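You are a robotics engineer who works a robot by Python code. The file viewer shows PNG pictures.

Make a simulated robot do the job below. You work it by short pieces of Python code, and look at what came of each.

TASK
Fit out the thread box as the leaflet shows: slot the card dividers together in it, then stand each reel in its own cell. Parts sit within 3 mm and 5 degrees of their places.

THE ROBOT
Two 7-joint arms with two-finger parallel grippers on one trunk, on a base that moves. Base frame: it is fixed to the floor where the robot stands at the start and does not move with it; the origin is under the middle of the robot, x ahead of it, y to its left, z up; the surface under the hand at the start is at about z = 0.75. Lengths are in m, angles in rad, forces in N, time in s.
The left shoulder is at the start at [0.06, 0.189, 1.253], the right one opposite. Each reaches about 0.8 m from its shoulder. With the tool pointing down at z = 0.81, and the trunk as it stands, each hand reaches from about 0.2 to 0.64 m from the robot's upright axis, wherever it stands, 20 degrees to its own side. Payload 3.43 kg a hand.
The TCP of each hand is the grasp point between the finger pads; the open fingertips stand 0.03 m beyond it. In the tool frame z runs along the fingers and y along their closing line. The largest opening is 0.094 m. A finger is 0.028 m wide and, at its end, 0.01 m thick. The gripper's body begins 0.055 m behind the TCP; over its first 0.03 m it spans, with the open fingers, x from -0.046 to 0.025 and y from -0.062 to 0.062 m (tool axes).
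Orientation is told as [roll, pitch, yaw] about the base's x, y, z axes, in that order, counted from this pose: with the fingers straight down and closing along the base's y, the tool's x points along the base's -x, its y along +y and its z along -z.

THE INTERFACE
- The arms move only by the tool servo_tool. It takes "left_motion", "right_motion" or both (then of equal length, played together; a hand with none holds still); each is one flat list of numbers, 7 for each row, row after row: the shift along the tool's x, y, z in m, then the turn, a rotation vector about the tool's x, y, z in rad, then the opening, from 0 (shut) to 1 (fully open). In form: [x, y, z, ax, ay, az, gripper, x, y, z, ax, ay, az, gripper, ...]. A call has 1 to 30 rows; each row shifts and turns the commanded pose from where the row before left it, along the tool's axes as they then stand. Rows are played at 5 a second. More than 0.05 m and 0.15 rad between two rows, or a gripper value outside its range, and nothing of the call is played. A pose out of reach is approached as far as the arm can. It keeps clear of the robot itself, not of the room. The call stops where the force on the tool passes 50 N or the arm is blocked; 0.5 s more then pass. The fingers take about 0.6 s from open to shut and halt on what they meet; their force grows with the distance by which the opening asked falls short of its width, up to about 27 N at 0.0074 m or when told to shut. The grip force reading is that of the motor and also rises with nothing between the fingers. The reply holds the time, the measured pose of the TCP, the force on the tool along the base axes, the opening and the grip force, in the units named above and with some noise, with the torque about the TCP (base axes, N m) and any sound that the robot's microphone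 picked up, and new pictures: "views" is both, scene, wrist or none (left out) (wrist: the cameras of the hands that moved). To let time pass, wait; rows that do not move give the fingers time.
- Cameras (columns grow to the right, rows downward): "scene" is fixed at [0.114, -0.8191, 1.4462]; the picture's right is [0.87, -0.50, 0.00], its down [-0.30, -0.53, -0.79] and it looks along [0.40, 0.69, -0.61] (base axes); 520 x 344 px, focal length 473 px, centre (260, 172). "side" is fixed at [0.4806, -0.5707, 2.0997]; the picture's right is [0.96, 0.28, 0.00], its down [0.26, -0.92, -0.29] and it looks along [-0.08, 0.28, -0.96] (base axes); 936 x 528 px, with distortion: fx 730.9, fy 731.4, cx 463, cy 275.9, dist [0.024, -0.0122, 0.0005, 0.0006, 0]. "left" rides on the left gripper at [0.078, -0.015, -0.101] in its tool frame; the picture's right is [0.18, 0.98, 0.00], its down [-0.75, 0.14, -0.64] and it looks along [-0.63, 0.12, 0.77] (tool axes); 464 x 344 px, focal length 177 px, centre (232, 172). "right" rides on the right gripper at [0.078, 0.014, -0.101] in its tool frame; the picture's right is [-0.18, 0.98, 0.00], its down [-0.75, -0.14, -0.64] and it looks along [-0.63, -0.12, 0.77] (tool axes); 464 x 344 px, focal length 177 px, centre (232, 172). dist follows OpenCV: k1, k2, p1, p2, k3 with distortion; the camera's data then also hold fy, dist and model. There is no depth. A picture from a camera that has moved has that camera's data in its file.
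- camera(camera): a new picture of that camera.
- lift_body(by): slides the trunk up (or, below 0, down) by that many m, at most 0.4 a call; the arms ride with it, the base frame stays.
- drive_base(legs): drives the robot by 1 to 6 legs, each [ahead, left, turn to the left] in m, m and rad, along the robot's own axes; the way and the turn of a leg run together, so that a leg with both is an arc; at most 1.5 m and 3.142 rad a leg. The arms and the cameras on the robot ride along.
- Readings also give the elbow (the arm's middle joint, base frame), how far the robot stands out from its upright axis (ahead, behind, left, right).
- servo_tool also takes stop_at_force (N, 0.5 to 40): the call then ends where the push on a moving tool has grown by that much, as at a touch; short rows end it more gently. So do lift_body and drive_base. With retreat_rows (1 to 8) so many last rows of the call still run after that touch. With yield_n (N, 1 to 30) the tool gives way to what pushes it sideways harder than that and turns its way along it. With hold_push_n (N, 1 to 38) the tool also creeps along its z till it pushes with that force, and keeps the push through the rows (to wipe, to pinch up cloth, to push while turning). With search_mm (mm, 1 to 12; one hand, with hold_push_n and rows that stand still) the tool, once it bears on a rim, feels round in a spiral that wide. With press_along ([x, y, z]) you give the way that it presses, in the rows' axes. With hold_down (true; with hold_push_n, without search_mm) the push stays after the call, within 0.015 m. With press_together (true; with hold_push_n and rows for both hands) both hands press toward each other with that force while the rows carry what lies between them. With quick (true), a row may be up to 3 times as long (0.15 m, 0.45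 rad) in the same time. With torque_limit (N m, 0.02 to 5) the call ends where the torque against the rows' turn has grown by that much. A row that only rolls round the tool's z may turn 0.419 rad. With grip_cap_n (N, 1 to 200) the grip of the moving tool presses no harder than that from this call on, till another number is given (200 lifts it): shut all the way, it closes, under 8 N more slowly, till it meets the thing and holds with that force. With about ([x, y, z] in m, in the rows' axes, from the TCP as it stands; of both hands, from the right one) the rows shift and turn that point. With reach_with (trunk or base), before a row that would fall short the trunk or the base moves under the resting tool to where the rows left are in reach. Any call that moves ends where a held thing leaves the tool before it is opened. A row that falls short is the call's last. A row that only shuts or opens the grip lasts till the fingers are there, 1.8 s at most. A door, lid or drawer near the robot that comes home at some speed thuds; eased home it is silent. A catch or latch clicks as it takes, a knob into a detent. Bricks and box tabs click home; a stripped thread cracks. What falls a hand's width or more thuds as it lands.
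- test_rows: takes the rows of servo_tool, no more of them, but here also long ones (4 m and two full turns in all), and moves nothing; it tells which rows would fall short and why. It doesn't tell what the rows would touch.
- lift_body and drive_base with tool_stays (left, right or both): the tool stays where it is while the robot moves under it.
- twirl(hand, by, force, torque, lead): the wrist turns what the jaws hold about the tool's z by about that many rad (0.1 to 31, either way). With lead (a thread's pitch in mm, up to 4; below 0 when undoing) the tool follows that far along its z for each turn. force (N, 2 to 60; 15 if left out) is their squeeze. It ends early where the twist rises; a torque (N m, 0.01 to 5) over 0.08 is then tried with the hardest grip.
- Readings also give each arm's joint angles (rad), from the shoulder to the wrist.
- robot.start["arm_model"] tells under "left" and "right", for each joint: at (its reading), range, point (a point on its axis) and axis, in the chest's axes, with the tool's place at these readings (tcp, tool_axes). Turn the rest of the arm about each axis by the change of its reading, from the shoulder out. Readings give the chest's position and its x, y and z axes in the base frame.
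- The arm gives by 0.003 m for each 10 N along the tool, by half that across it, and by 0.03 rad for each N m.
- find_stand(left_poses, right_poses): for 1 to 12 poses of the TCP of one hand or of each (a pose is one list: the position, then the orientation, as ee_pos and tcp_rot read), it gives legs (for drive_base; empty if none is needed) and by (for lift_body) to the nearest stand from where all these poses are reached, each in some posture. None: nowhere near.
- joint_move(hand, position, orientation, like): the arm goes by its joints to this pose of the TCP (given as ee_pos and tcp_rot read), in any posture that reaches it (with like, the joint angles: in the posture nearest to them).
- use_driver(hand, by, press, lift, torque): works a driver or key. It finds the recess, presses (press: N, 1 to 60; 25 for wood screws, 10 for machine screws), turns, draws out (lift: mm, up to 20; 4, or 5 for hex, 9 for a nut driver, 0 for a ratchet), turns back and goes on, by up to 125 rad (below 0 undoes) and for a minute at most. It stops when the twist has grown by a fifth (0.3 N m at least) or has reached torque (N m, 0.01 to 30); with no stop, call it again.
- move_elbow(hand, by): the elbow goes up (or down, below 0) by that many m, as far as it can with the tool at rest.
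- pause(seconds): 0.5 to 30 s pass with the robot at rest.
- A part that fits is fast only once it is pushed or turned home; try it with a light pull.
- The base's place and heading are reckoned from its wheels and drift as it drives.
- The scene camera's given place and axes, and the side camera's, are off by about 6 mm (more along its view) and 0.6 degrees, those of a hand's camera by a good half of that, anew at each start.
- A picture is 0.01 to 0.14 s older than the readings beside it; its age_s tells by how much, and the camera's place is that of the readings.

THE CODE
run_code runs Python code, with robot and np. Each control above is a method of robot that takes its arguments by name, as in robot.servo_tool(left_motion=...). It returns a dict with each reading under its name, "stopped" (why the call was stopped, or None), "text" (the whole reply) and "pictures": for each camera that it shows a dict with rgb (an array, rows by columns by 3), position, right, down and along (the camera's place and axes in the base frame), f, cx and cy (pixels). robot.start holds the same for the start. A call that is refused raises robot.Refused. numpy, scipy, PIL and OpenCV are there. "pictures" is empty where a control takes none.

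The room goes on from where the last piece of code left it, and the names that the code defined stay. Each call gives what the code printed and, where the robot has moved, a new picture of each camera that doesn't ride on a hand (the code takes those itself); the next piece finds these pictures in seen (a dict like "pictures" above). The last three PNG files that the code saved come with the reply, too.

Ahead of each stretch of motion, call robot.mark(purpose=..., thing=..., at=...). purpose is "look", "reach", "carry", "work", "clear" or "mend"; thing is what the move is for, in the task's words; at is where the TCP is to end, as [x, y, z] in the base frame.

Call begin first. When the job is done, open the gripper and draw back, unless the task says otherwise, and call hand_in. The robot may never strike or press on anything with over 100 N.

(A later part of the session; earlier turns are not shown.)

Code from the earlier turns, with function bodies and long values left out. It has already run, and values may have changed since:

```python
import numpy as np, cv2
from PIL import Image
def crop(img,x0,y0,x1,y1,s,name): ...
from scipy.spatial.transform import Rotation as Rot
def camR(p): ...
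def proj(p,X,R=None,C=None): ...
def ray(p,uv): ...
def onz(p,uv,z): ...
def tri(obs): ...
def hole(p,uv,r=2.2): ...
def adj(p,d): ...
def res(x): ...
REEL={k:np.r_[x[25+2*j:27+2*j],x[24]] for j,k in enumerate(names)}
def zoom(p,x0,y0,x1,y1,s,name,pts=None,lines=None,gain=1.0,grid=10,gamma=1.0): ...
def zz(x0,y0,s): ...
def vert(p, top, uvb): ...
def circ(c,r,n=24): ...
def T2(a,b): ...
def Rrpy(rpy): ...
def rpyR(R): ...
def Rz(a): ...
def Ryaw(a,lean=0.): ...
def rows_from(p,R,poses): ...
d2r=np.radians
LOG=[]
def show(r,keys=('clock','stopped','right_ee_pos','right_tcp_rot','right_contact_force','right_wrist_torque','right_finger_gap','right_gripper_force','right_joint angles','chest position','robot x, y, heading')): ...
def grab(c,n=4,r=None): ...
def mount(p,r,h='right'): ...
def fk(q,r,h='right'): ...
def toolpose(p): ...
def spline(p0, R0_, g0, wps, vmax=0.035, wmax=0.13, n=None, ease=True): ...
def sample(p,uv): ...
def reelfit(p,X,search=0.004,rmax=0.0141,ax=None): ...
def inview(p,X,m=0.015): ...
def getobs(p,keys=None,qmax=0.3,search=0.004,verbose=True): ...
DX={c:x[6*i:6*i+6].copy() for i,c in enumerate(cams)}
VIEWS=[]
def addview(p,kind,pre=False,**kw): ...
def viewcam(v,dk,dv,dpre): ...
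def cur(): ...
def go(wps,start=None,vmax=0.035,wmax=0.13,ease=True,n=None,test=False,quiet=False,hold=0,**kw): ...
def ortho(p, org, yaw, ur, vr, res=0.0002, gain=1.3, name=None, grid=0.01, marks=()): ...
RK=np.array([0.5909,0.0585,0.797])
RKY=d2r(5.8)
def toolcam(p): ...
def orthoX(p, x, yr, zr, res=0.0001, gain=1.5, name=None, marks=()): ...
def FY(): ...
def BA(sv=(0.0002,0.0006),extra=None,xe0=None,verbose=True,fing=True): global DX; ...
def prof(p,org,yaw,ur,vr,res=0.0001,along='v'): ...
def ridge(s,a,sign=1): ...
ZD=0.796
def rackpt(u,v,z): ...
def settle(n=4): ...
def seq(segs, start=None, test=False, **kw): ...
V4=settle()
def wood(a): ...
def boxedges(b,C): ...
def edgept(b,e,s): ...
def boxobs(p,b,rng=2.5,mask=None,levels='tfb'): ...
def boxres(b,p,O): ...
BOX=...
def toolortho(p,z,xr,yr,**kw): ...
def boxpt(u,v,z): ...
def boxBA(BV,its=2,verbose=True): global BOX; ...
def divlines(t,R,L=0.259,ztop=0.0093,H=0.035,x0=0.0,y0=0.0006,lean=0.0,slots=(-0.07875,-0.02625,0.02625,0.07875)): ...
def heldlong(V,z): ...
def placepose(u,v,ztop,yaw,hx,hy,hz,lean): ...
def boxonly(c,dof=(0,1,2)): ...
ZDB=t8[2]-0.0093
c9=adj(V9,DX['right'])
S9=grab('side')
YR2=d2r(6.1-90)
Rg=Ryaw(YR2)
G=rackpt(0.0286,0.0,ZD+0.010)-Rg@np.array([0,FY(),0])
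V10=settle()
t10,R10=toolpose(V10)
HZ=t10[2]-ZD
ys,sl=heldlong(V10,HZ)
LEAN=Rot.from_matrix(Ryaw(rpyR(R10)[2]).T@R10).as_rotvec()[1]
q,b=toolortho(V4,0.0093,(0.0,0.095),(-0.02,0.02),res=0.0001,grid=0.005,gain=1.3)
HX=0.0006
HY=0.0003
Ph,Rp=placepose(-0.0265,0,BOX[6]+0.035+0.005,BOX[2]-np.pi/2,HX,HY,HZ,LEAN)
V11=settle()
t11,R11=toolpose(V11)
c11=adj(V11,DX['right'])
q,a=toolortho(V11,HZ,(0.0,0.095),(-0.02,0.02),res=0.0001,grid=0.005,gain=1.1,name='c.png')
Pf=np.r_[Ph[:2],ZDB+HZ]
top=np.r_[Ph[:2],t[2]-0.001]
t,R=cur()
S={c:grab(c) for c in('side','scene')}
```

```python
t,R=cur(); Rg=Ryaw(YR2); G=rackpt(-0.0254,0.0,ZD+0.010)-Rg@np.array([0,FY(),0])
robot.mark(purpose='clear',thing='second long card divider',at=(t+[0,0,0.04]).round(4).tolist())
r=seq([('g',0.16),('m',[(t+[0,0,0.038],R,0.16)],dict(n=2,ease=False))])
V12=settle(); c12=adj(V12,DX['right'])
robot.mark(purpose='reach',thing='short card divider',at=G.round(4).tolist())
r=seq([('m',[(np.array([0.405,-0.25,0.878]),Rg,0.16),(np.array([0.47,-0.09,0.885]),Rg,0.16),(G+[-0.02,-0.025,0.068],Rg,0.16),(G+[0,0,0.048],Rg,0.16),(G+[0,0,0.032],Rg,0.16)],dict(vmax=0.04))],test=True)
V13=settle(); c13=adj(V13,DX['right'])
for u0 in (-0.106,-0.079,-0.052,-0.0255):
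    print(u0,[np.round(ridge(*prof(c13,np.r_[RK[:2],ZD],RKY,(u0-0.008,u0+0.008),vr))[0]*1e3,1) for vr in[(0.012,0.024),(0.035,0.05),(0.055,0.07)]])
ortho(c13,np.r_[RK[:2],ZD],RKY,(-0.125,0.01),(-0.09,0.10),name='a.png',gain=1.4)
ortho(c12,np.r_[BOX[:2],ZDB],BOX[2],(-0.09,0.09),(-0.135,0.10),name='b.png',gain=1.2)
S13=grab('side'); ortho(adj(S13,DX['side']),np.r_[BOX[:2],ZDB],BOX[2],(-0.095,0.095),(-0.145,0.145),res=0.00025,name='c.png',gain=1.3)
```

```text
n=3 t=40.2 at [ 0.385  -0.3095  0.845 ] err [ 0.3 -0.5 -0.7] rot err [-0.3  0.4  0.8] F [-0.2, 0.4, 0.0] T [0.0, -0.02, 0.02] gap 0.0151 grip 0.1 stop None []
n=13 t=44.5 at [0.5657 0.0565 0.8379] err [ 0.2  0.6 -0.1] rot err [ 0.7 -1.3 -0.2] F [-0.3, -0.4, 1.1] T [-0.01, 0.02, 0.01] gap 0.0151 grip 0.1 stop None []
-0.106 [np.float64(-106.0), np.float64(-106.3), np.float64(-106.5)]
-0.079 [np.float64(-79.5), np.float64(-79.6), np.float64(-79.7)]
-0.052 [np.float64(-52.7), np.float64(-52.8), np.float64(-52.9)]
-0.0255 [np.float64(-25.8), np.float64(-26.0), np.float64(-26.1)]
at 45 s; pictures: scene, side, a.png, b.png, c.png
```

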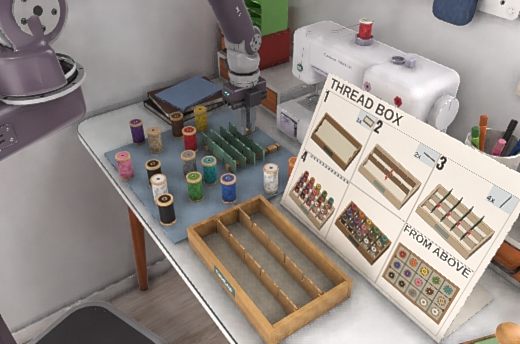

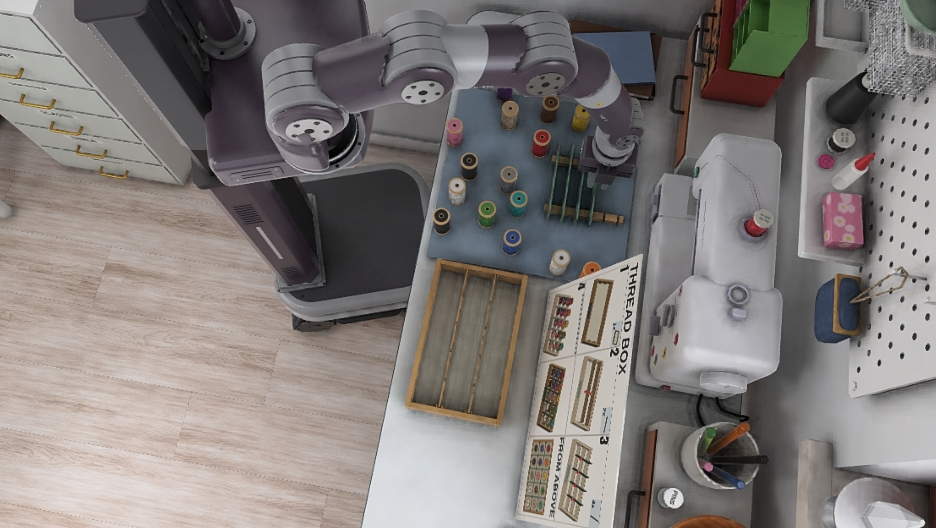

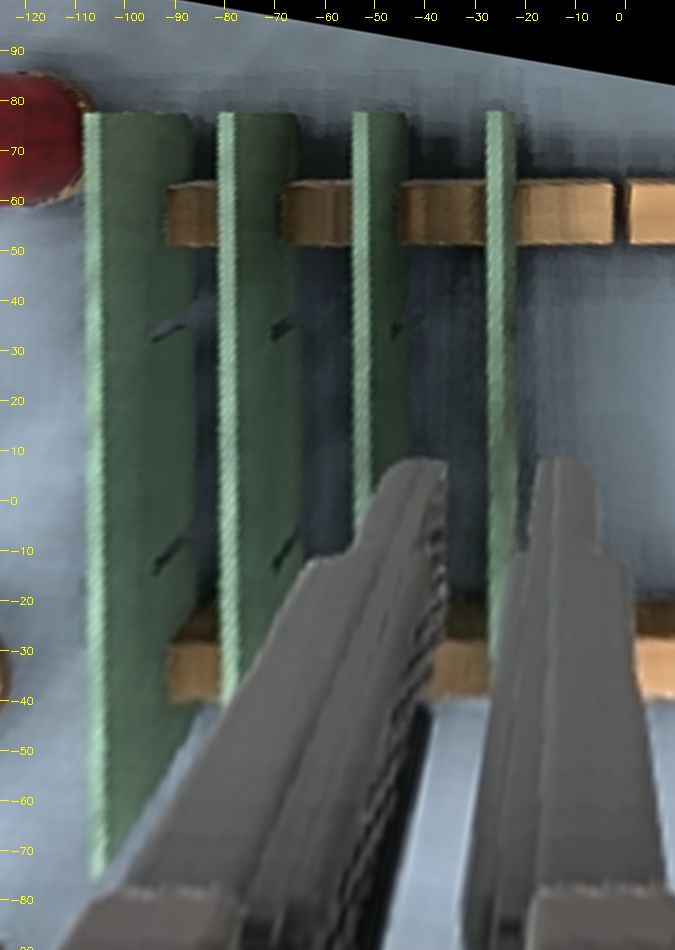

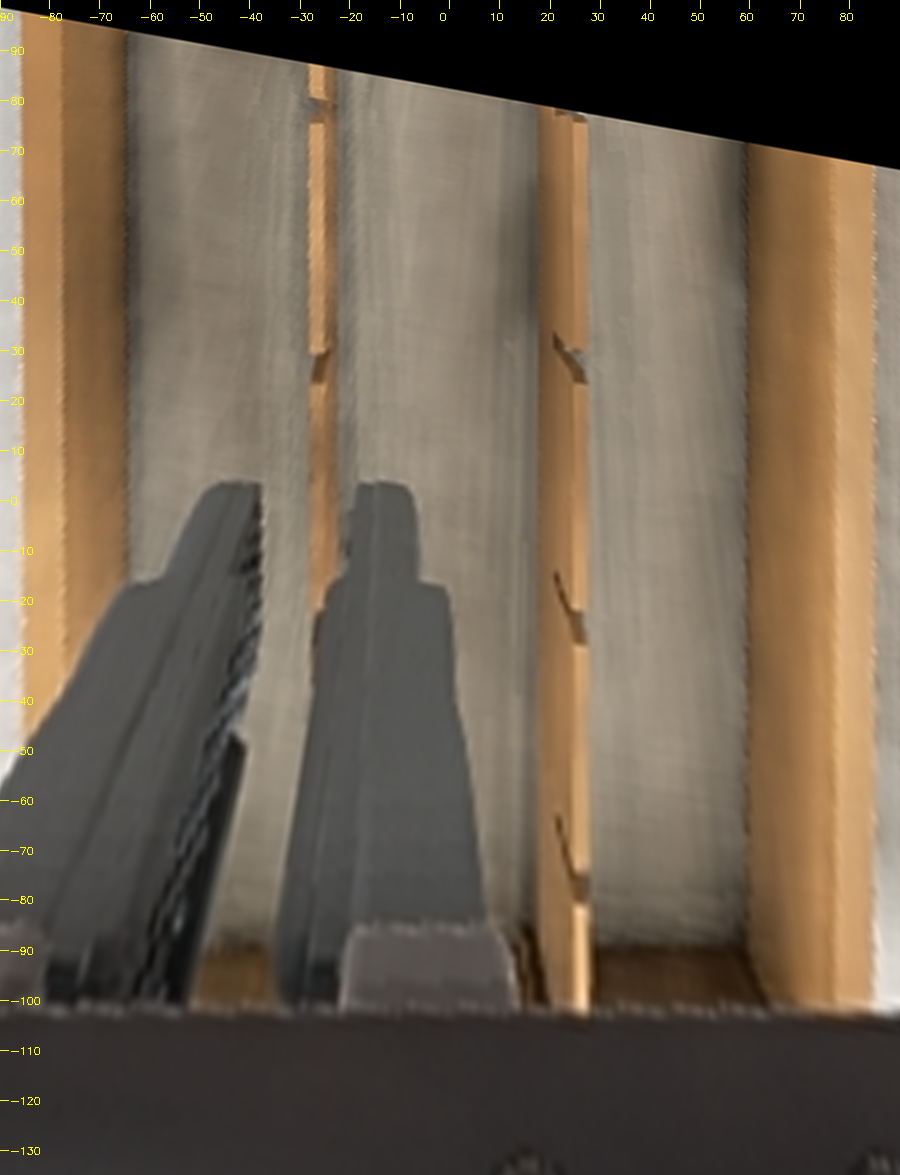

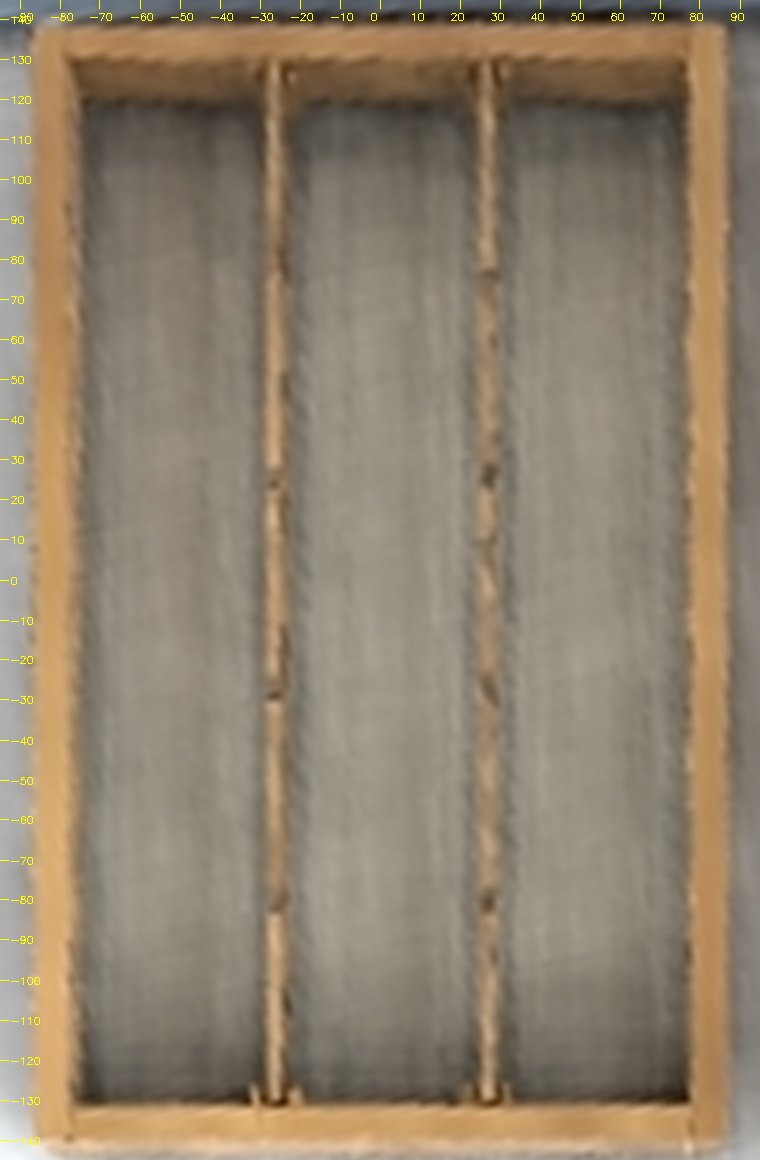

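```python
for r_ in LOG[-4:]:
    print(r_['text'][:200].replace('\n',' | '),'...',r_['text'][-330:].replace('\n',' | ')); print(r_['right_ee_pos'],r_['right_contact_force'],r_['chest position']); print()
SDn=adj(S13,DX['side']); SCn=adj(grab('scene'),DX['scene'])
L=[]
for k,X in REEL.items(): L+=circ(X,0.0165)
zoom(SDn,425,65,640,285,5,'a.png',lines=L,gain=1.3)
zoom(SCn,110,90,300,235,6,'b.png',lines=L)
zoom(c13,0,0,464,260,2.5,'c.png',grid=20,gain=1.2,lines=[l for k in('teal','grey','green','red') for l in circ(REEL[k],0.0165)])
```

```text
clock: 40.2 | left_ee_pos: [0.1802, 0.2851, 1.0996] | left_tcp_rot: [0.0, 0.003, 0.344] | left_contact_force: [0.0, 0.1, -0.7] | left_wrist_torque: [0.0, 0.02, 0.02] | left_finger_gap: 0.0941 | left_gripper_force ... 3] | right joints allow a turn about the tool's z of: [4.887, -6.283] | trunk travel left (down, up): [-0.822, 0.168] | robot x, y, heading: [0.001, -0.0046, 0.455] | stands out: [0.334, 0.261, 0.263, 0.507] | chest position: [0.0018, -0.0007, 1.2485] | chest axes: [[0.8995, 0.437, -0.0006], [-0.437, 0.8995, 0.0009], [0.0009, -0.0005, 1.0]]
[0.3853, -0.3091, 0.8451] [-0.2, 0.4, 0.0] [0.0018, -0.0007, 1.2485]

clock: 40.7 | left_ee_pos: [0.1803, 0.2851, 1.0996] | left_tcp_rot: [0.0, 0.003, 0.344] | left_contact_force: [-0.2, 0.0, 1.2] | left_mean force: [-0.15, 0.31, -0.32] | left_wrist_torque: [0.0, 0.04, 0.0] | left_ ... , 1.482, -0.387, 0.002, 1.286] | right_elbow: [0.353, -0.2867, 1.3183] | trunk travel left (down, up): [-0.822, 0.168] | robot x, y, heading: [0.001, -0.0047, 0.455] | stands out: [0.334, 0.261, 0.263, 0.507] | chest position: [0.0018, -0.0008, 1.2486] | chest axes: [[0.8995, 0.437, -0.0006], [-0.437, 0.8995, 0.0009], [0.001, -0.0006, 1.0]]
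[0.3852, -0.309, 0.8452] [0.3, 0.3, 0.3] [0.0018, -0.0008, 1.2486]

clock: 44.5 | left_ee_pos: [0.1796, 0.2859, 1.0999] | left_tcp_rot: [0.0, 0.003, 0.344] | left_contact_force: [-0.3, 0.5, 0.1] | left_wrist_torque: [-0.03, 0.0, -0.02] | left_finger_gap: 0.0941 | left_gripper_for ... .2669] | right joints allow a turn about the tool's z of: [1.047, -4.887] | trunk travel left (down, up): [-0.822, 0.168] | robot x, y, heading: [0.001, -0.0047, 0.455] | stands out: [0.596, 0.261, 0.263, 0.263] | chest position: [0.0017, 0.0008, 1.25] | chest axes: [[0.8995, 0.437, -0.0017], [-0.437, 0.8995, 0.0001], [0.0015, 0.0007, 1.0]]
[0.566, 0.0559, 0.84] [-0.3, -0.4, 1.1] [0.0017, 0.0008, 1.25]

clock: 45.0 | left_ee_pos: [0.1796, 0.2859, 1.0998] | left_tcp_rot: [0.0, 0.003, 0.344] | left_contact_force: [0.0, -0.3, -0.1] | left_mean force: [-0.03, -0.28, 0.11] | left_wrist_torque: [-0.05, -0.02, 0.0] | l ... 262, 1.108, -0.002, 0.49, 1.902] | right_elbow: [0.4194, -0.0129, 1.2669] | trunk travel left (down, up): [-0.822, 0.168] | robot x, y, heading: [0.001, -0.0047, 0.455] | stands out: [0.596, 0.261, 0.263, 0.263] | chest position: [0.0018, 0.0008, 1.25] | chest axes: [[0.8995, 0.437, -0.0017], [-0.437, 0.8995, 0.0001], [0.0016, 0.0007, 1.0]]
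[0.5659, 0.0558, 0.84] [0.0, 0.9, -0.1] [0.0018, 0.0008, 1.25]
at 45 s; pictures: a.png, b.png, c.png
```

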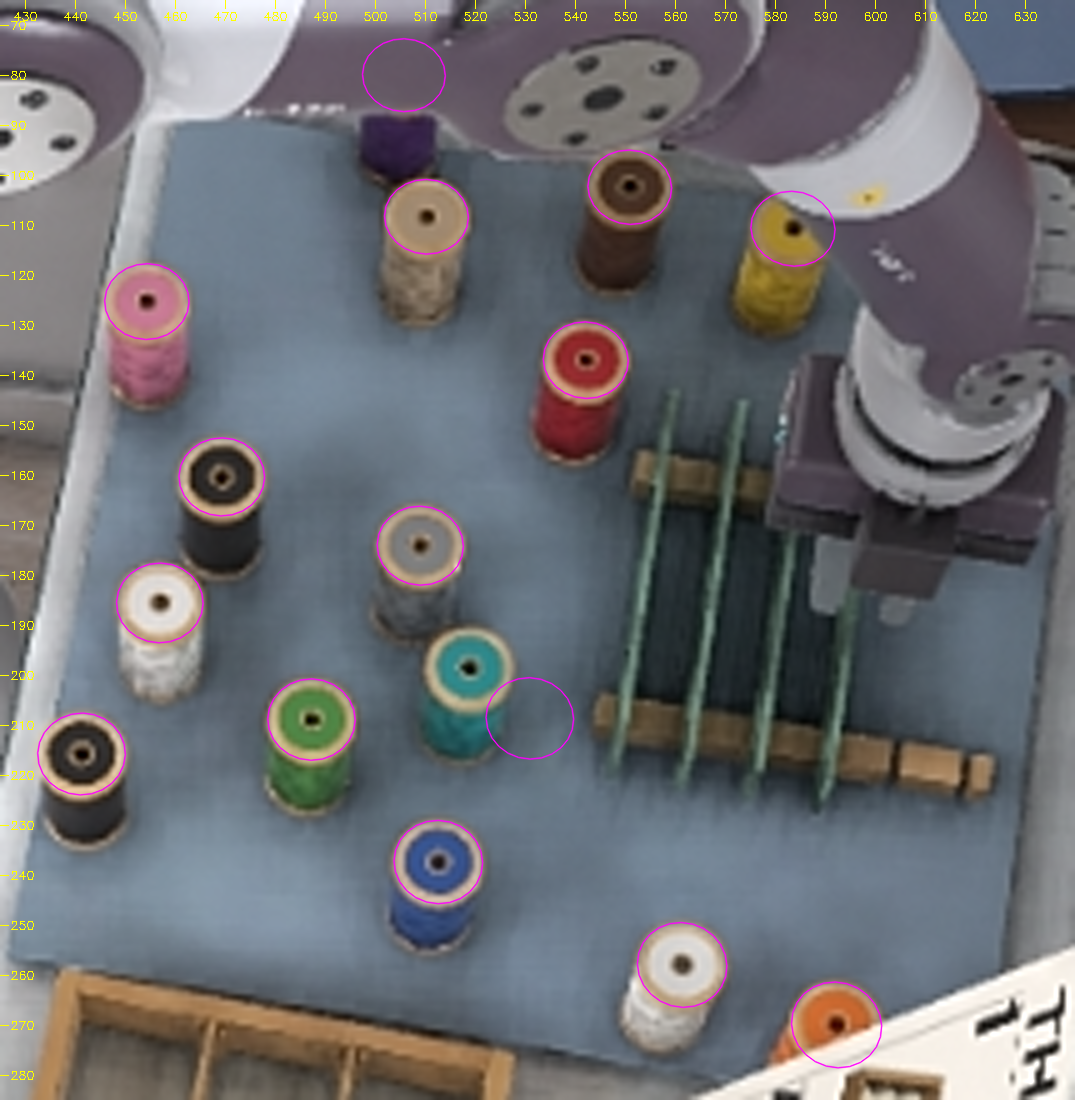

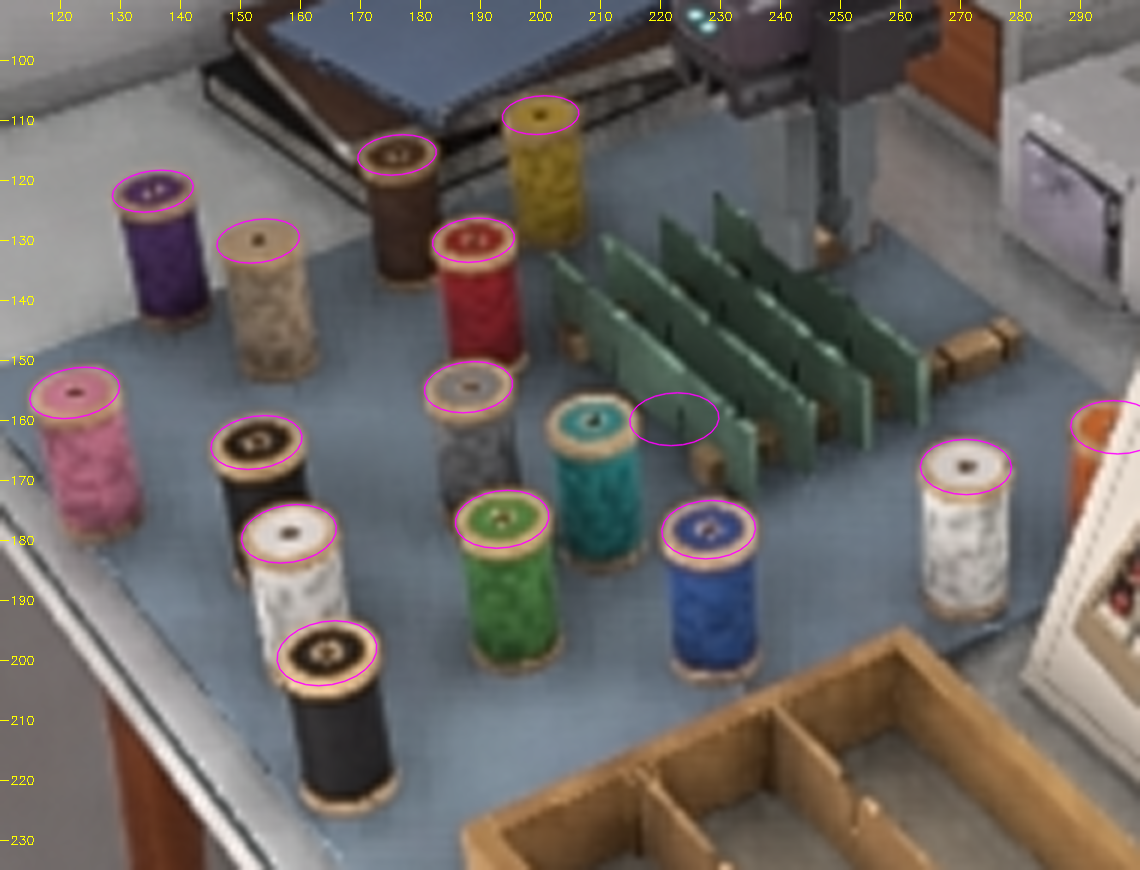

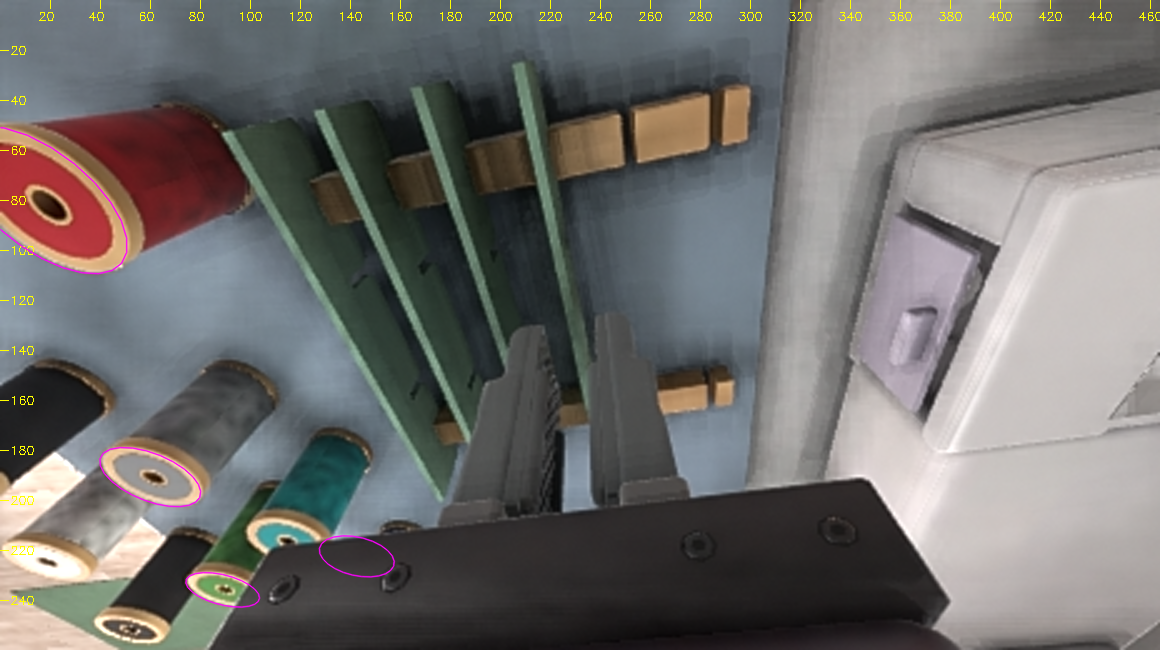

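```python
uv,q,Xn=reelfit(SDn,onz(SDn,(518.8,198.6),REEL['teal'][2])); print(q,Xn,np.linalg.norm(Xn-REEL['teal'])); REEL['teal']=Xn
Rg=Ryaw(YR2); G=rackpt(-0.0257,0.0009,ZD+0.012)-Rg@np.array([0,FY(),0])
robot.mark(purpose='reach',thing='short card divider',at=G.round(4).tolist())
r=seq([('m',[(G,Rg,0.14)],dict(vmax=0.016)),('h',1),('g',0.0)],test=True)
def green(a): return (a[...,1]-(a[...,0]+a[...,2])/2)
def heldshort(V,z,name=None):
    qq,a=toolortho(V,z,(0.0,0.095),(-0.02,0.02),res=0.0001,grid=0.005,gain=1.3,name=name)
    ys=[ridge(*prof(qq,[0,0,-z],0,(-0.005,0.006),xr))[0] for xr in [(0.028,0.04),(0.04,0.055),(0.064,0.074)]]
    vs,a=prof(qq,[0,0,-z],0,(ys[2]-0.0007,ys[2]+0.0007),(0.068,0.085),along='u')
    c1=a[:30].mean(0);c0=a[-25:].mean(0); f=np.clip((a-c0)@(c1-c0)/((c1-c0)@(c1-c0)),0,1)
    j=np.argmax(f<0.5); return np.array(ys),vs[j]
V14=settle(); t14,R14=toolpose(V14); HZ=t14[2]-ZD
ys,end=heldshort(V14,HZ,'a.png'); print(HZ,ys*1e3,end)
LEAN=Rot.from_matrix(Ryaw(rpyR(R14)[2]).T@R14).as_rotvec()[1]; print(LEAN)
# side faces of the short dividers, to see their slots and length
def orthoV(p,org,yaw,vr,zr,res=0.0002,gain=1.5):
    vs=np.arange(vr[0],vr[1],res)+res/2; zs=np.arange(zr[1],zr[0],-res)-res/2
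    Vv,Z=np.meshgrid(vs,zs); X=np.array(org)+np.c_[0*Z.ravel(),Vv.ravel(),Z.ravel()]@Rz(yaw).T
    uv=proj(p,X).reshape(Z.shape+(2,)).astype(np.float32)
    a=np.clip(cv2.remap(p['f32'],uv[...,0]-.5,uv[...,1]-.5,cv2.INTER_CUBIC)*gain,0,255).astype(np.uint8).copy()
    for u in np.arange(np.ceil(vr[0]/.01),vr[1]/.01)*.01:
        c=int((u-vr[0])/res); cv2.line(a,(c,0),(c,8),(255,255,0),1); cv2.putText(a,'%d'%round(u*1e3),(c-10,20),0,0.35,(255,255,0),1)
    for v in np.arange(np.ceil(zr[0]/.01),zr[1]/.01)*.01:
        c=int((zr[1]-v)/res); cv2.line(a,(0,c),(8,c),(255,255,0),1); cv2.putText(a,'%d'%round(v*1e3),(10,c+4),0,0.35,(255,255,0),1)
    return a
c14=adj(V14,DX['right'])
Image.fromarray(np.vstack([orthoV(c,rackpt(u,0,ZD),RKY,(-0.09,0.09),(-0.045,0.008),res=0.00015,gain=2) for c,u in[(c9,-0.1040),(c13,-0.1045),(c14,-0.1045),(SCn,-0.1075)]])).save('b.png')
```

```text
0.034136354609575814 [ 0.42985119 -0.02303655  0.81948765] 0.030128708264404058
n=5 t=46.4 at [0.5665 0.0561 0.8087] err [ 1.5 -0.7  0.7] rot err [-2.9  3.2 -0.3] F [-0.7, -0.7, 0.2] T [-0.01, 0.03, -0.01] gap 0.0018 grip 27.7 stop None []
0.012649545525600492 [0.2549097  0.21933826 0.16008339] 0.07690000000000026
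-0.00255841607405919
at 47 s; pictures: scene, side, a.png, b.png
```

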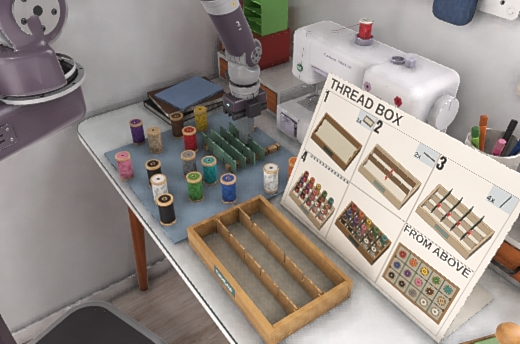

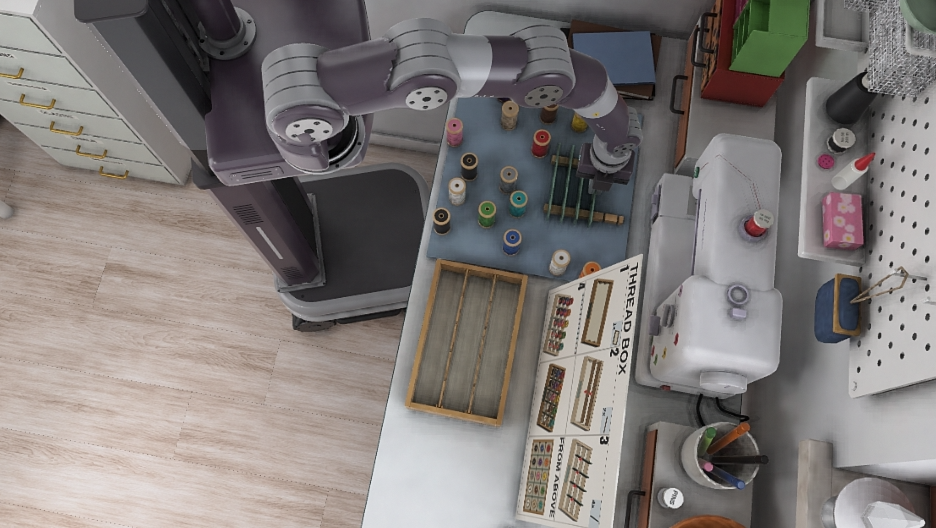

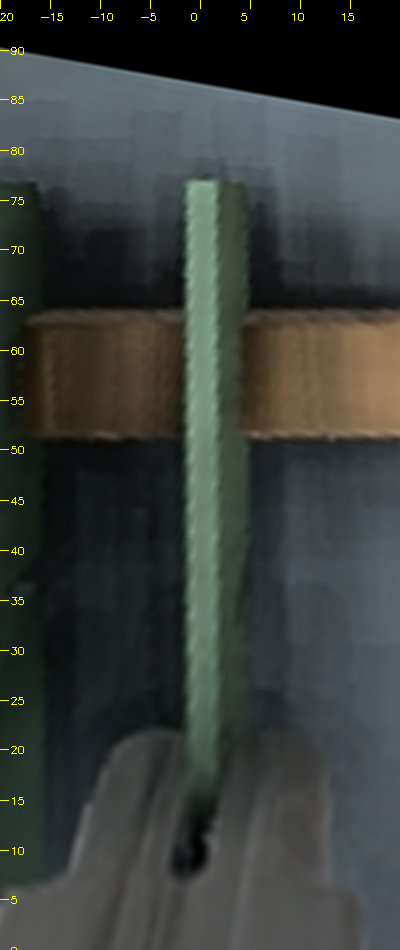

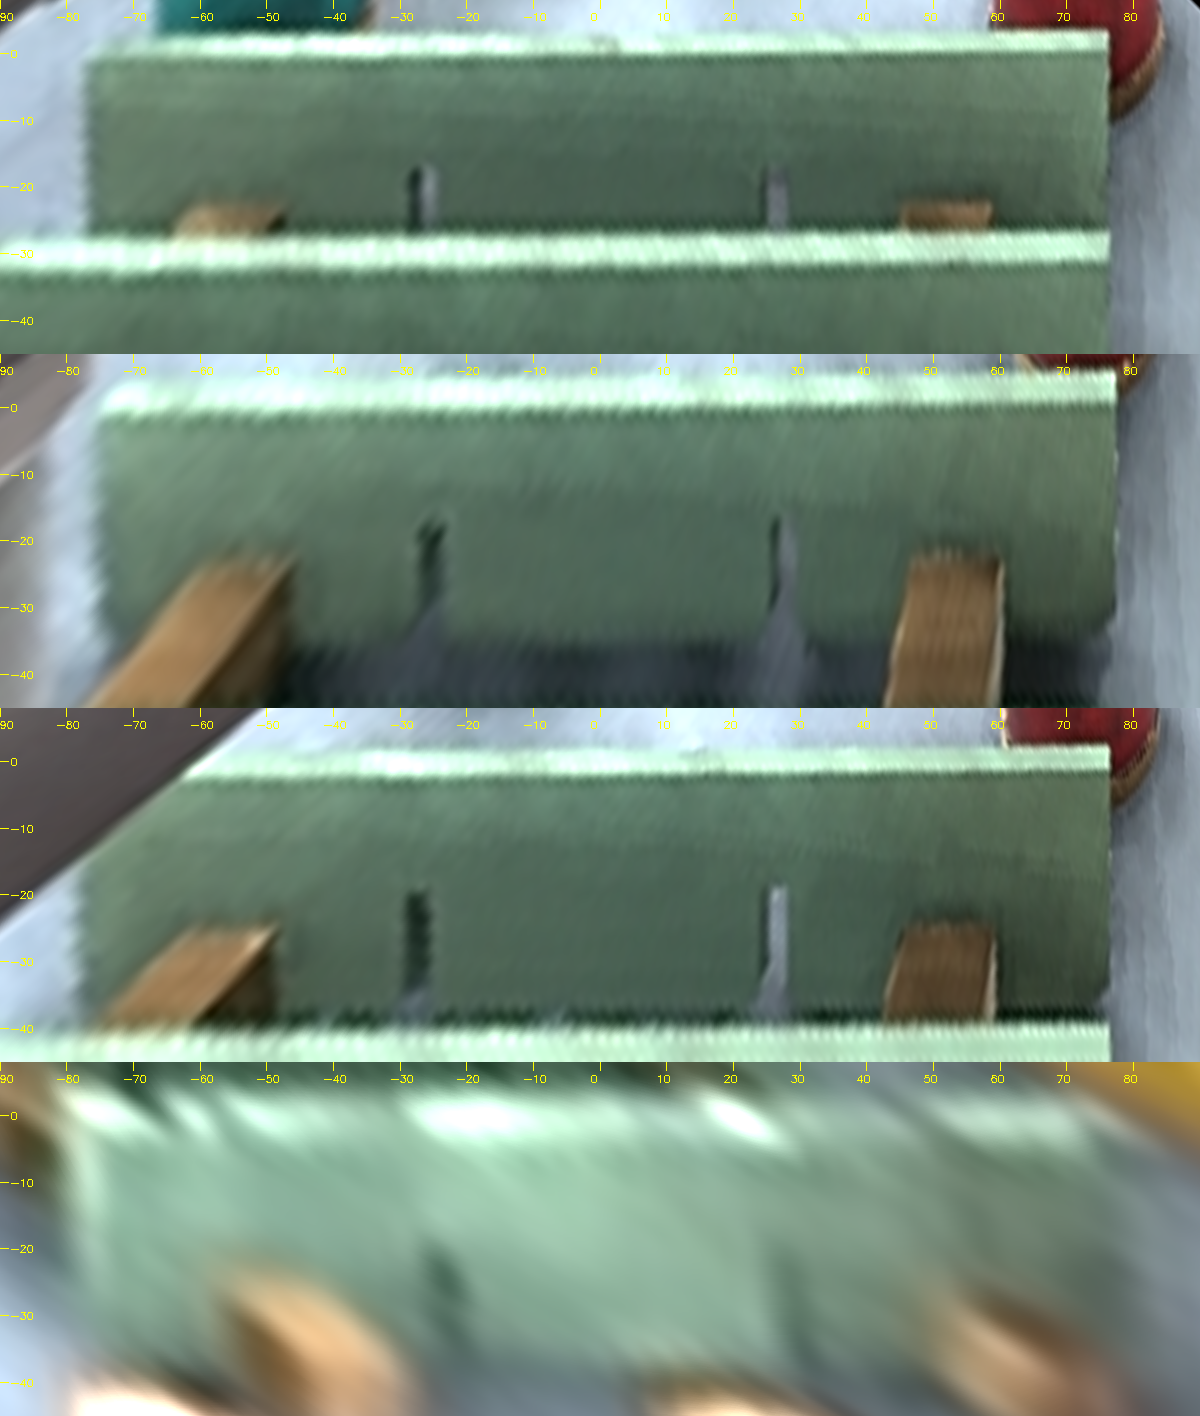

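```python
PITCH=0.0528
def carry_short(vslot,HX,HY,HZ,LEAN,label):
    t,R=cur()
    Ph,Rp=placepose(0.0,vslot,ZDB+0.035+0.005,BOX[2],HX,HY,HZ,LEAN)
    robot.mark(purpose='carry',thing=label,at=np.r_[Ph[:2],ZDB+HZ].round(4).tolist())
    y0=rpyR(R)[2]; Ry=lambda f:Ryaw(y0+(BOX[2]-y0)*f,LEAN)
    w=[(t+[0,0,0.025],R,0),(t+[-0.001,0,0.06],R,0),(np.r_[t[0]-0.015,t[1]-0.012,0.897],Ry(0.08),0),(np.array([0.455,-0.07,0.903]),Ry(0.5),0),(np.r_[boxpt(0.004,max(vslot+0.05,0.03),0)[:2],0.892],Ry(0.9),0),(Ph+[0,0.004,0.018],Rp,0),(Ph+[0,0,0.008],Rp,0)]
    r=seq([('m',w,dict(vmax=0.036)),('m',[(Ph,Rp,0)],dict(n=2,ease=False))],test=True)
    print('joints',r['right_joint angles'])
    return Ph,Rp
HX=end-0.0765;HY=0.00028; VS=-1.5*PITCH-0.0003
Ph,Rp=carry_short(VS,HX,HY,HZ,LEAN,'short card divider')
def hovercheck(Ph,Rp,VS,HZ):
    V=settle(); t,R=toolpose(V); print('off',((t-Ph)*1e3).round(1),(Rot.from_matrix(R@Rp.T).as_rotvec()*1e3).round(1))
    c=adj(V,DX['right']); print('box',boxonly(c)); ys,e=heldshort(V,HZ); print('held',(ys*1e3).round(2),round(e,4))
    ortho(c,np.r_[BOX[:2],0.797],BOX[2],(-0.09,0.09),(VS-0.065,VS+0.065),res=0.00015,name='a.png',gain=1.2,grid=0.005,marks=[(uu-0.008,vv,uu-0.003,vv) for uu in(-0.0264,0.0264) for vv in np.array([-1.5,-.5,.5,1.5])*PITCH])
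    S={k:adj(grab(k),DX[k]) for k in('side','scene')}
    uv=proj(S['scene'],boxpt(0,VS,0.81)).astype(int); zoom(S['scene'],uv[0]-55,uv[1]-45,uv[0]+55,min(uv[1]+45,344),9,'b.png')
    return V,c
V15,c15=hovercheck(Ph,Rp,VS,HZ)
```

```text
n=20 t=52.1 at [ 0.417  -0.3839  0.8495] err [-1.3  0.9 -1.8] rot err [ 0.3 -4.5 -2.5] F [-0.2, -0.5, -0.4] T [0.01, 0.03, 0.0] gap 0.0018 grip 27.1 stop None []
joints [1.166, 0.798, 0.864, 1.239, 0.023, 0.236, -0.817]
off [-1.1  0.7 -1.8] [ 0.4 -4.7 -2.2]
box (array([ 0.34,  0.09, -0.35]), {(1, 1, 'out'): 5, (0, -1, 'out'): 10, (0, 1, 'out'): 35, (1, -1, 'out'): 32})
held [0.24 0.2  0.15] 0.0773
at 53 s; pictures: scene, side, a.png, b.png
```

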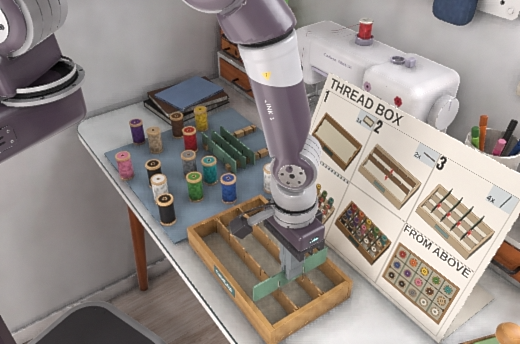

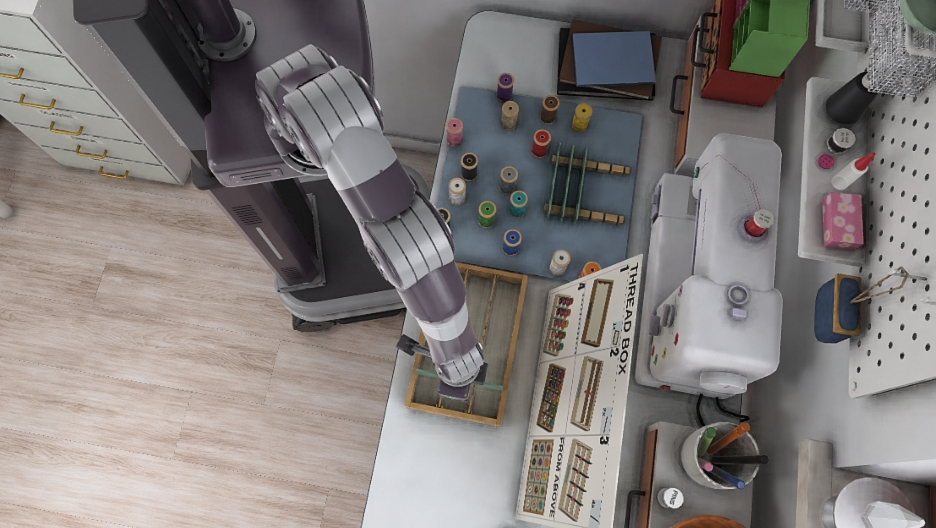

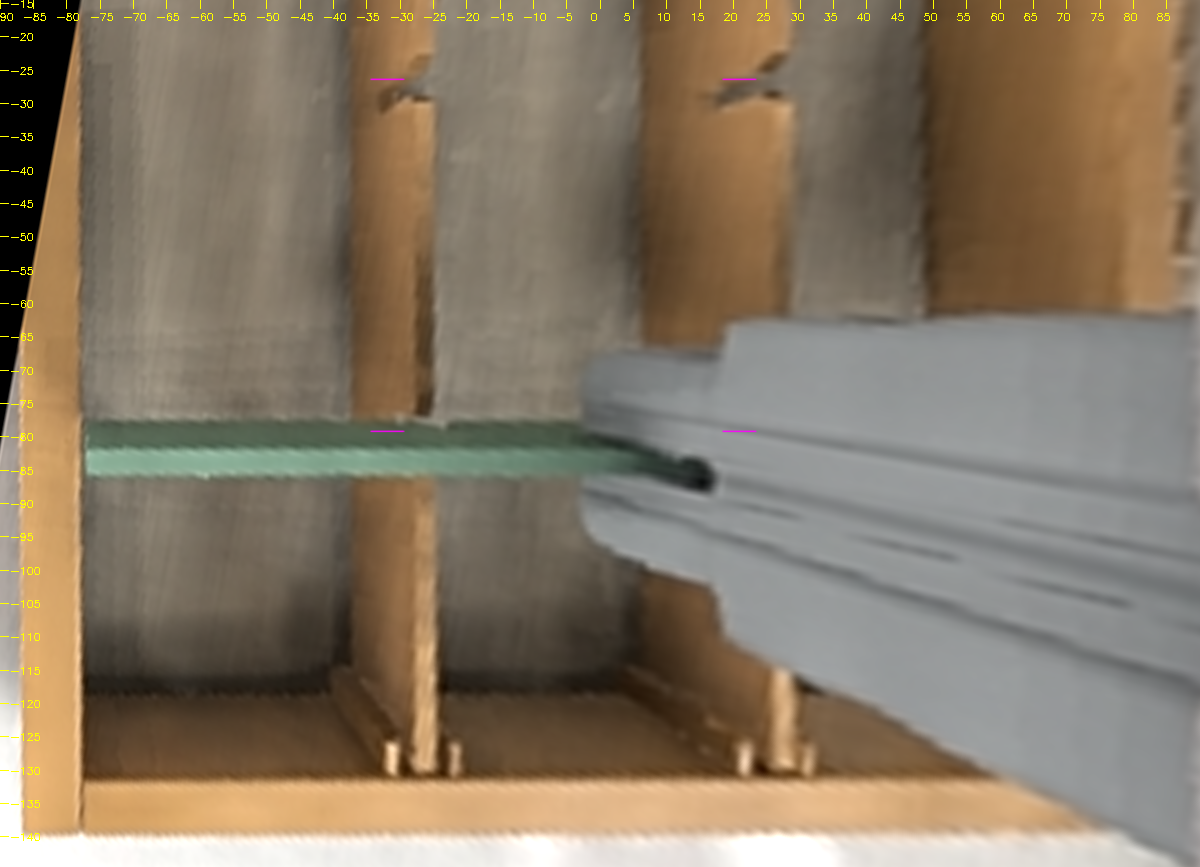

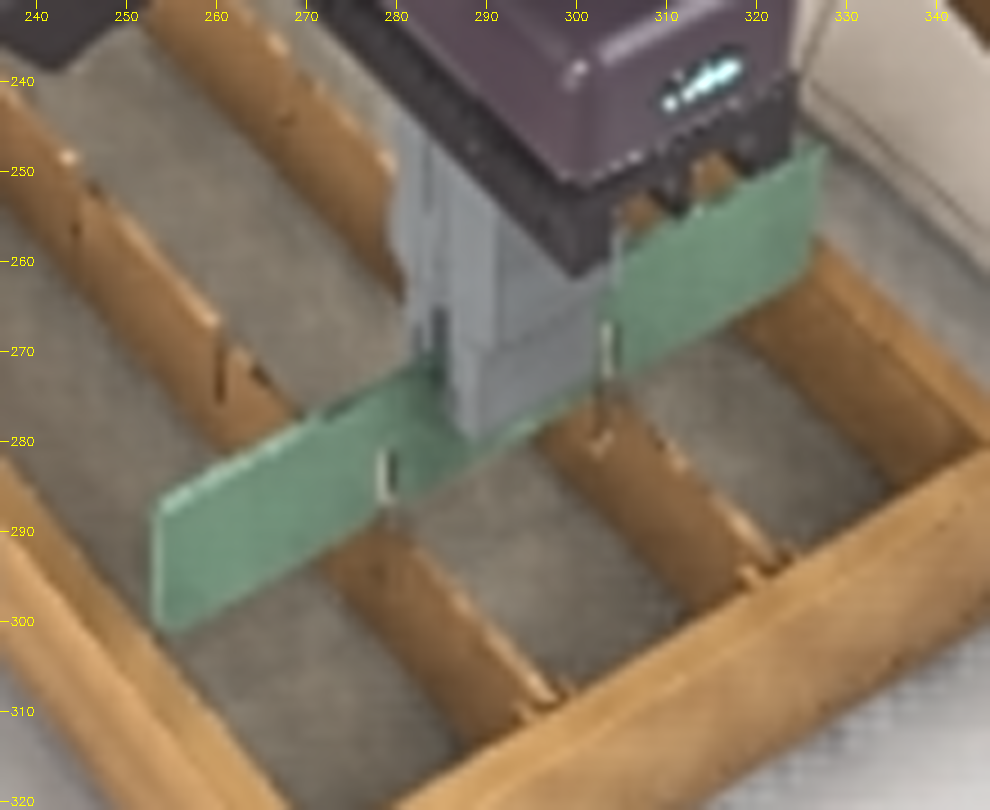

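```python
def insert_short(Ph,Rp,HZ,du=0.0,dv=0.0,label='short card divider',f=6):
    d=Rz(BOX[2])@np.array([du,dv,0]); Pf=np.r_[Ph[:2],0.7979+HZ]+d; t,R=cur()
    robot.mark(purpose='carry',thing=label,at=Pf.round(4).tolist())
    top=np.r_[Pf[:2],t[2]-0.001]
    r=seq([('m',[(top,Rp,0)],dict(n=1)),('m',[(top+[0,0,-0.012],Rp,0)],dict(n=4,ease=False)),('m',[(Pf+[0,0,0.003],Rp,0)],dict(n=5,ease=False)),('m',[(Pf+[0,0,-0.005],Rp,0)],dict(n=4,ease=False))],stop_at_force=f)
    t,R=cur(); print('top of divider',t[2]-HZ)
    S={k:adj(grab(k),DX[k]) for k in('side','scene')}
    uv=proj(S['scene'],np.r_[Pf[:2],0.80]).astype(int); zoom(S['scene'],uv[0]-55,uv[1]-45,uv[0]+55,min(uv[1]+45,344),9,'b.png')
    return t[2]-HZ
zt=insert_short(Ph,Rp,HZ,du=0.0005,dv=0.0001)
V=grab('right'); zoom(V,0,0,464,260,2.5,'a.png',grid=20,gain=1.1)
```

```text
n=14 t=54.0 at [ 0.4185 -0.3847  0.8443] err [-0.3 -0.1 38.8] rot err [ 2.6 -4.1 -0.7] F [-0.5, 0.1, 0.2] T [0.0, 0.0, -0.02] gap 0.0018 grip 27.3 stop stopped in row 4 (right hand): the force on the tool changed by as much as was asked; the commanded pose now lies on the row's line, as far along as the tool got []
top of divider 0.8316511427366821
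at 54 s; pictures: scene, side, b.png, a.png
```

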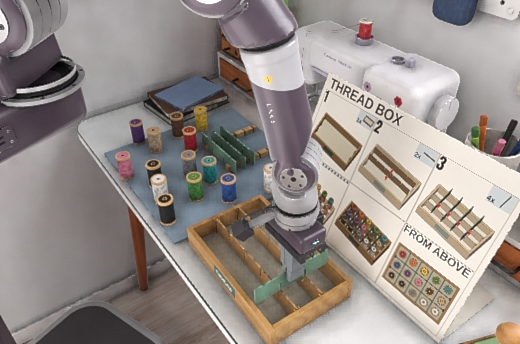

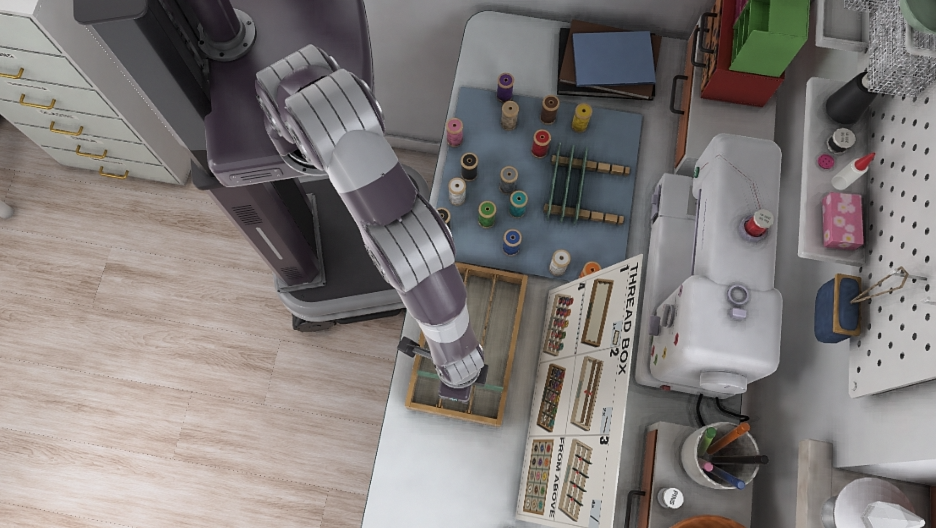

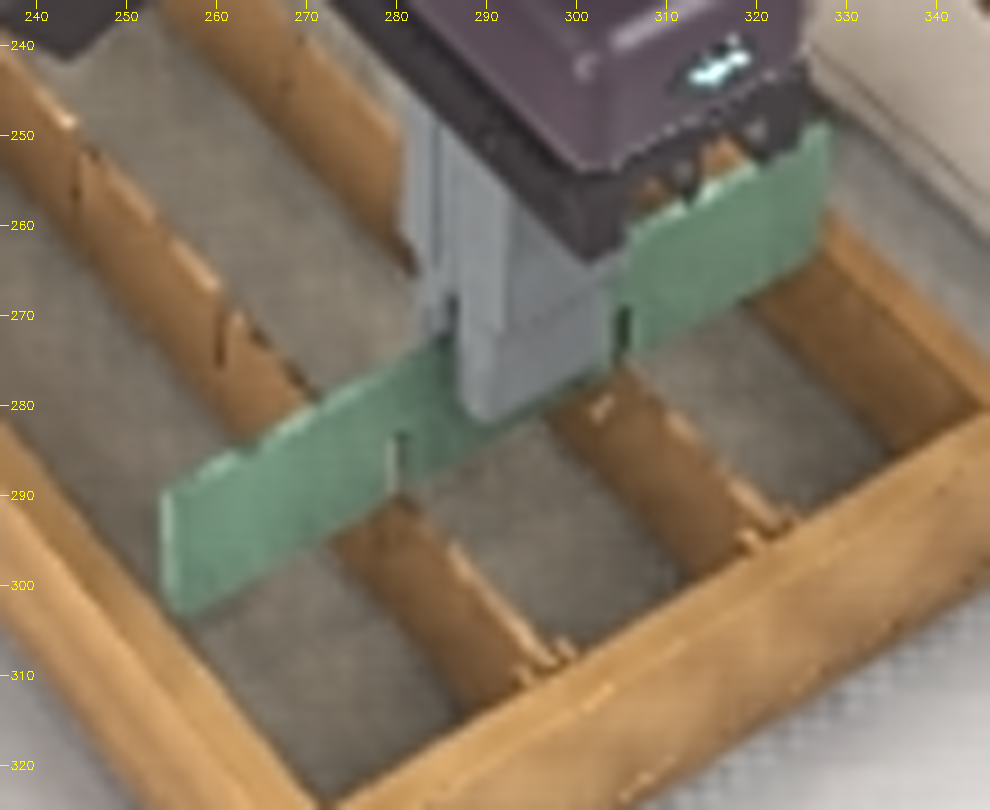

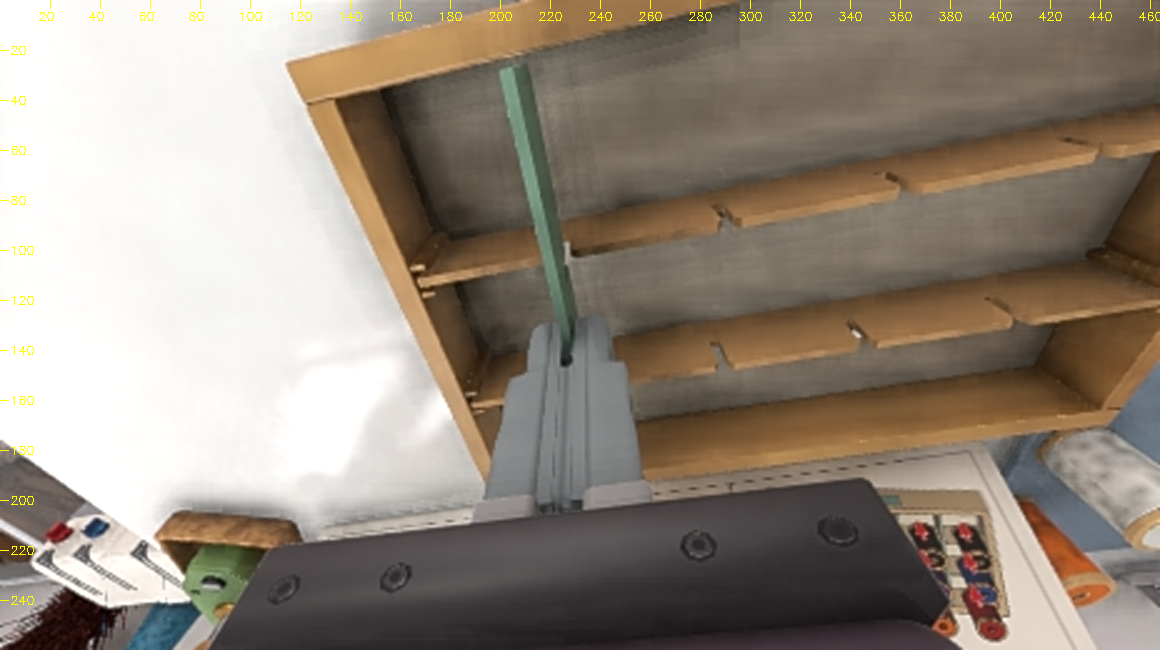

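```python
V=settle(); t,R=toolpose(V); c=adj(V,DX['right']); show(LOG[-1])
print('off',((t-Ph)*1e3).round(1),(Rot.from_matrix(R@Rp.T).as_rotvec()*1e3).round(1)); print('box',boxonly(c)); ys,e=heldshort(V,HZ); print('held',(ys*1e3).round(2),round(e,4))
ortho(c,np.r_[BOX[:2],0.797],BOX[2],(-0.09,0.01),(VS-0.03,VS+0.06),res=0.0001,name='a.png',gain=1.3,grid=0.005)
S={k:adj(grab(k,8),DX[k]) for k in('side','scene')}
print('box side',boxonly(S['side']),'scene',boxonly(S['scene']))
ortho(S['side'],np.r_[BOX[:2],0.83],BOX[2],(-0.1,0.1),(VS-0.03,VS+0.03),res=0.00015,name='b.png',gain=1.3,grid=0.005)
a=orthoV(S['scene'],boxpt(0,VS-0.0015,0.797),BOX[2]-np.pi/2,(-0.1,0.1),(-0.04,0.045),res=0.00015,gain=1.2); Image.fromarray(a).save('c.png')
```

```text
clock 54.5
  stopped None
  right_ee_pos [0.4176, -0.386, 0.8454]
  right_tcp_rot [0.005, -0.003, 0.083]
  right_contact_force [-1.4, -0.7, 1.3]
  right_wrist_torque [-0.07, -0.05, -0.08]
  right_finger_gap 0.0018
  right_gripper_force 26.8
  right_joint angles [1.164, 0.824, 0.852, 1.216, 0.021, 0.251, -0.813]
  chest position [0.0004, -0.0011, 1.2479]
  robot x, y, heading [0.001, -0.0047, 0.455]
off [ 1.  -0.9 -6.2] [ 6.3  1.6 -4.3]
box (array([ 0.49, -0.15,  0.08]), {(1, 1, 'out'): 3, (0, -1, 'out'): 7, (0, 1, 'out'): 40, (1, -1, 'out'): 36})
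held [5.18 0.22 0.22] 0.0783
box side (array([0.01, 0.15, 1.35]), {(1, -1, 'in'): 22, (1, 1, 'out'): 27, (0, -1, 'out'): 23, (0, 1, 'out'): 58}) scene (array([0.33, 0.16, 0.14]), {(1, -1, 'in'): 14, (1, 1, 'out'): 36, (0, -1, 'in'): 40, (0, 1, 'out'): 12})
at 54 s; pictures: scene, side, a.png, b.png, c.png
```

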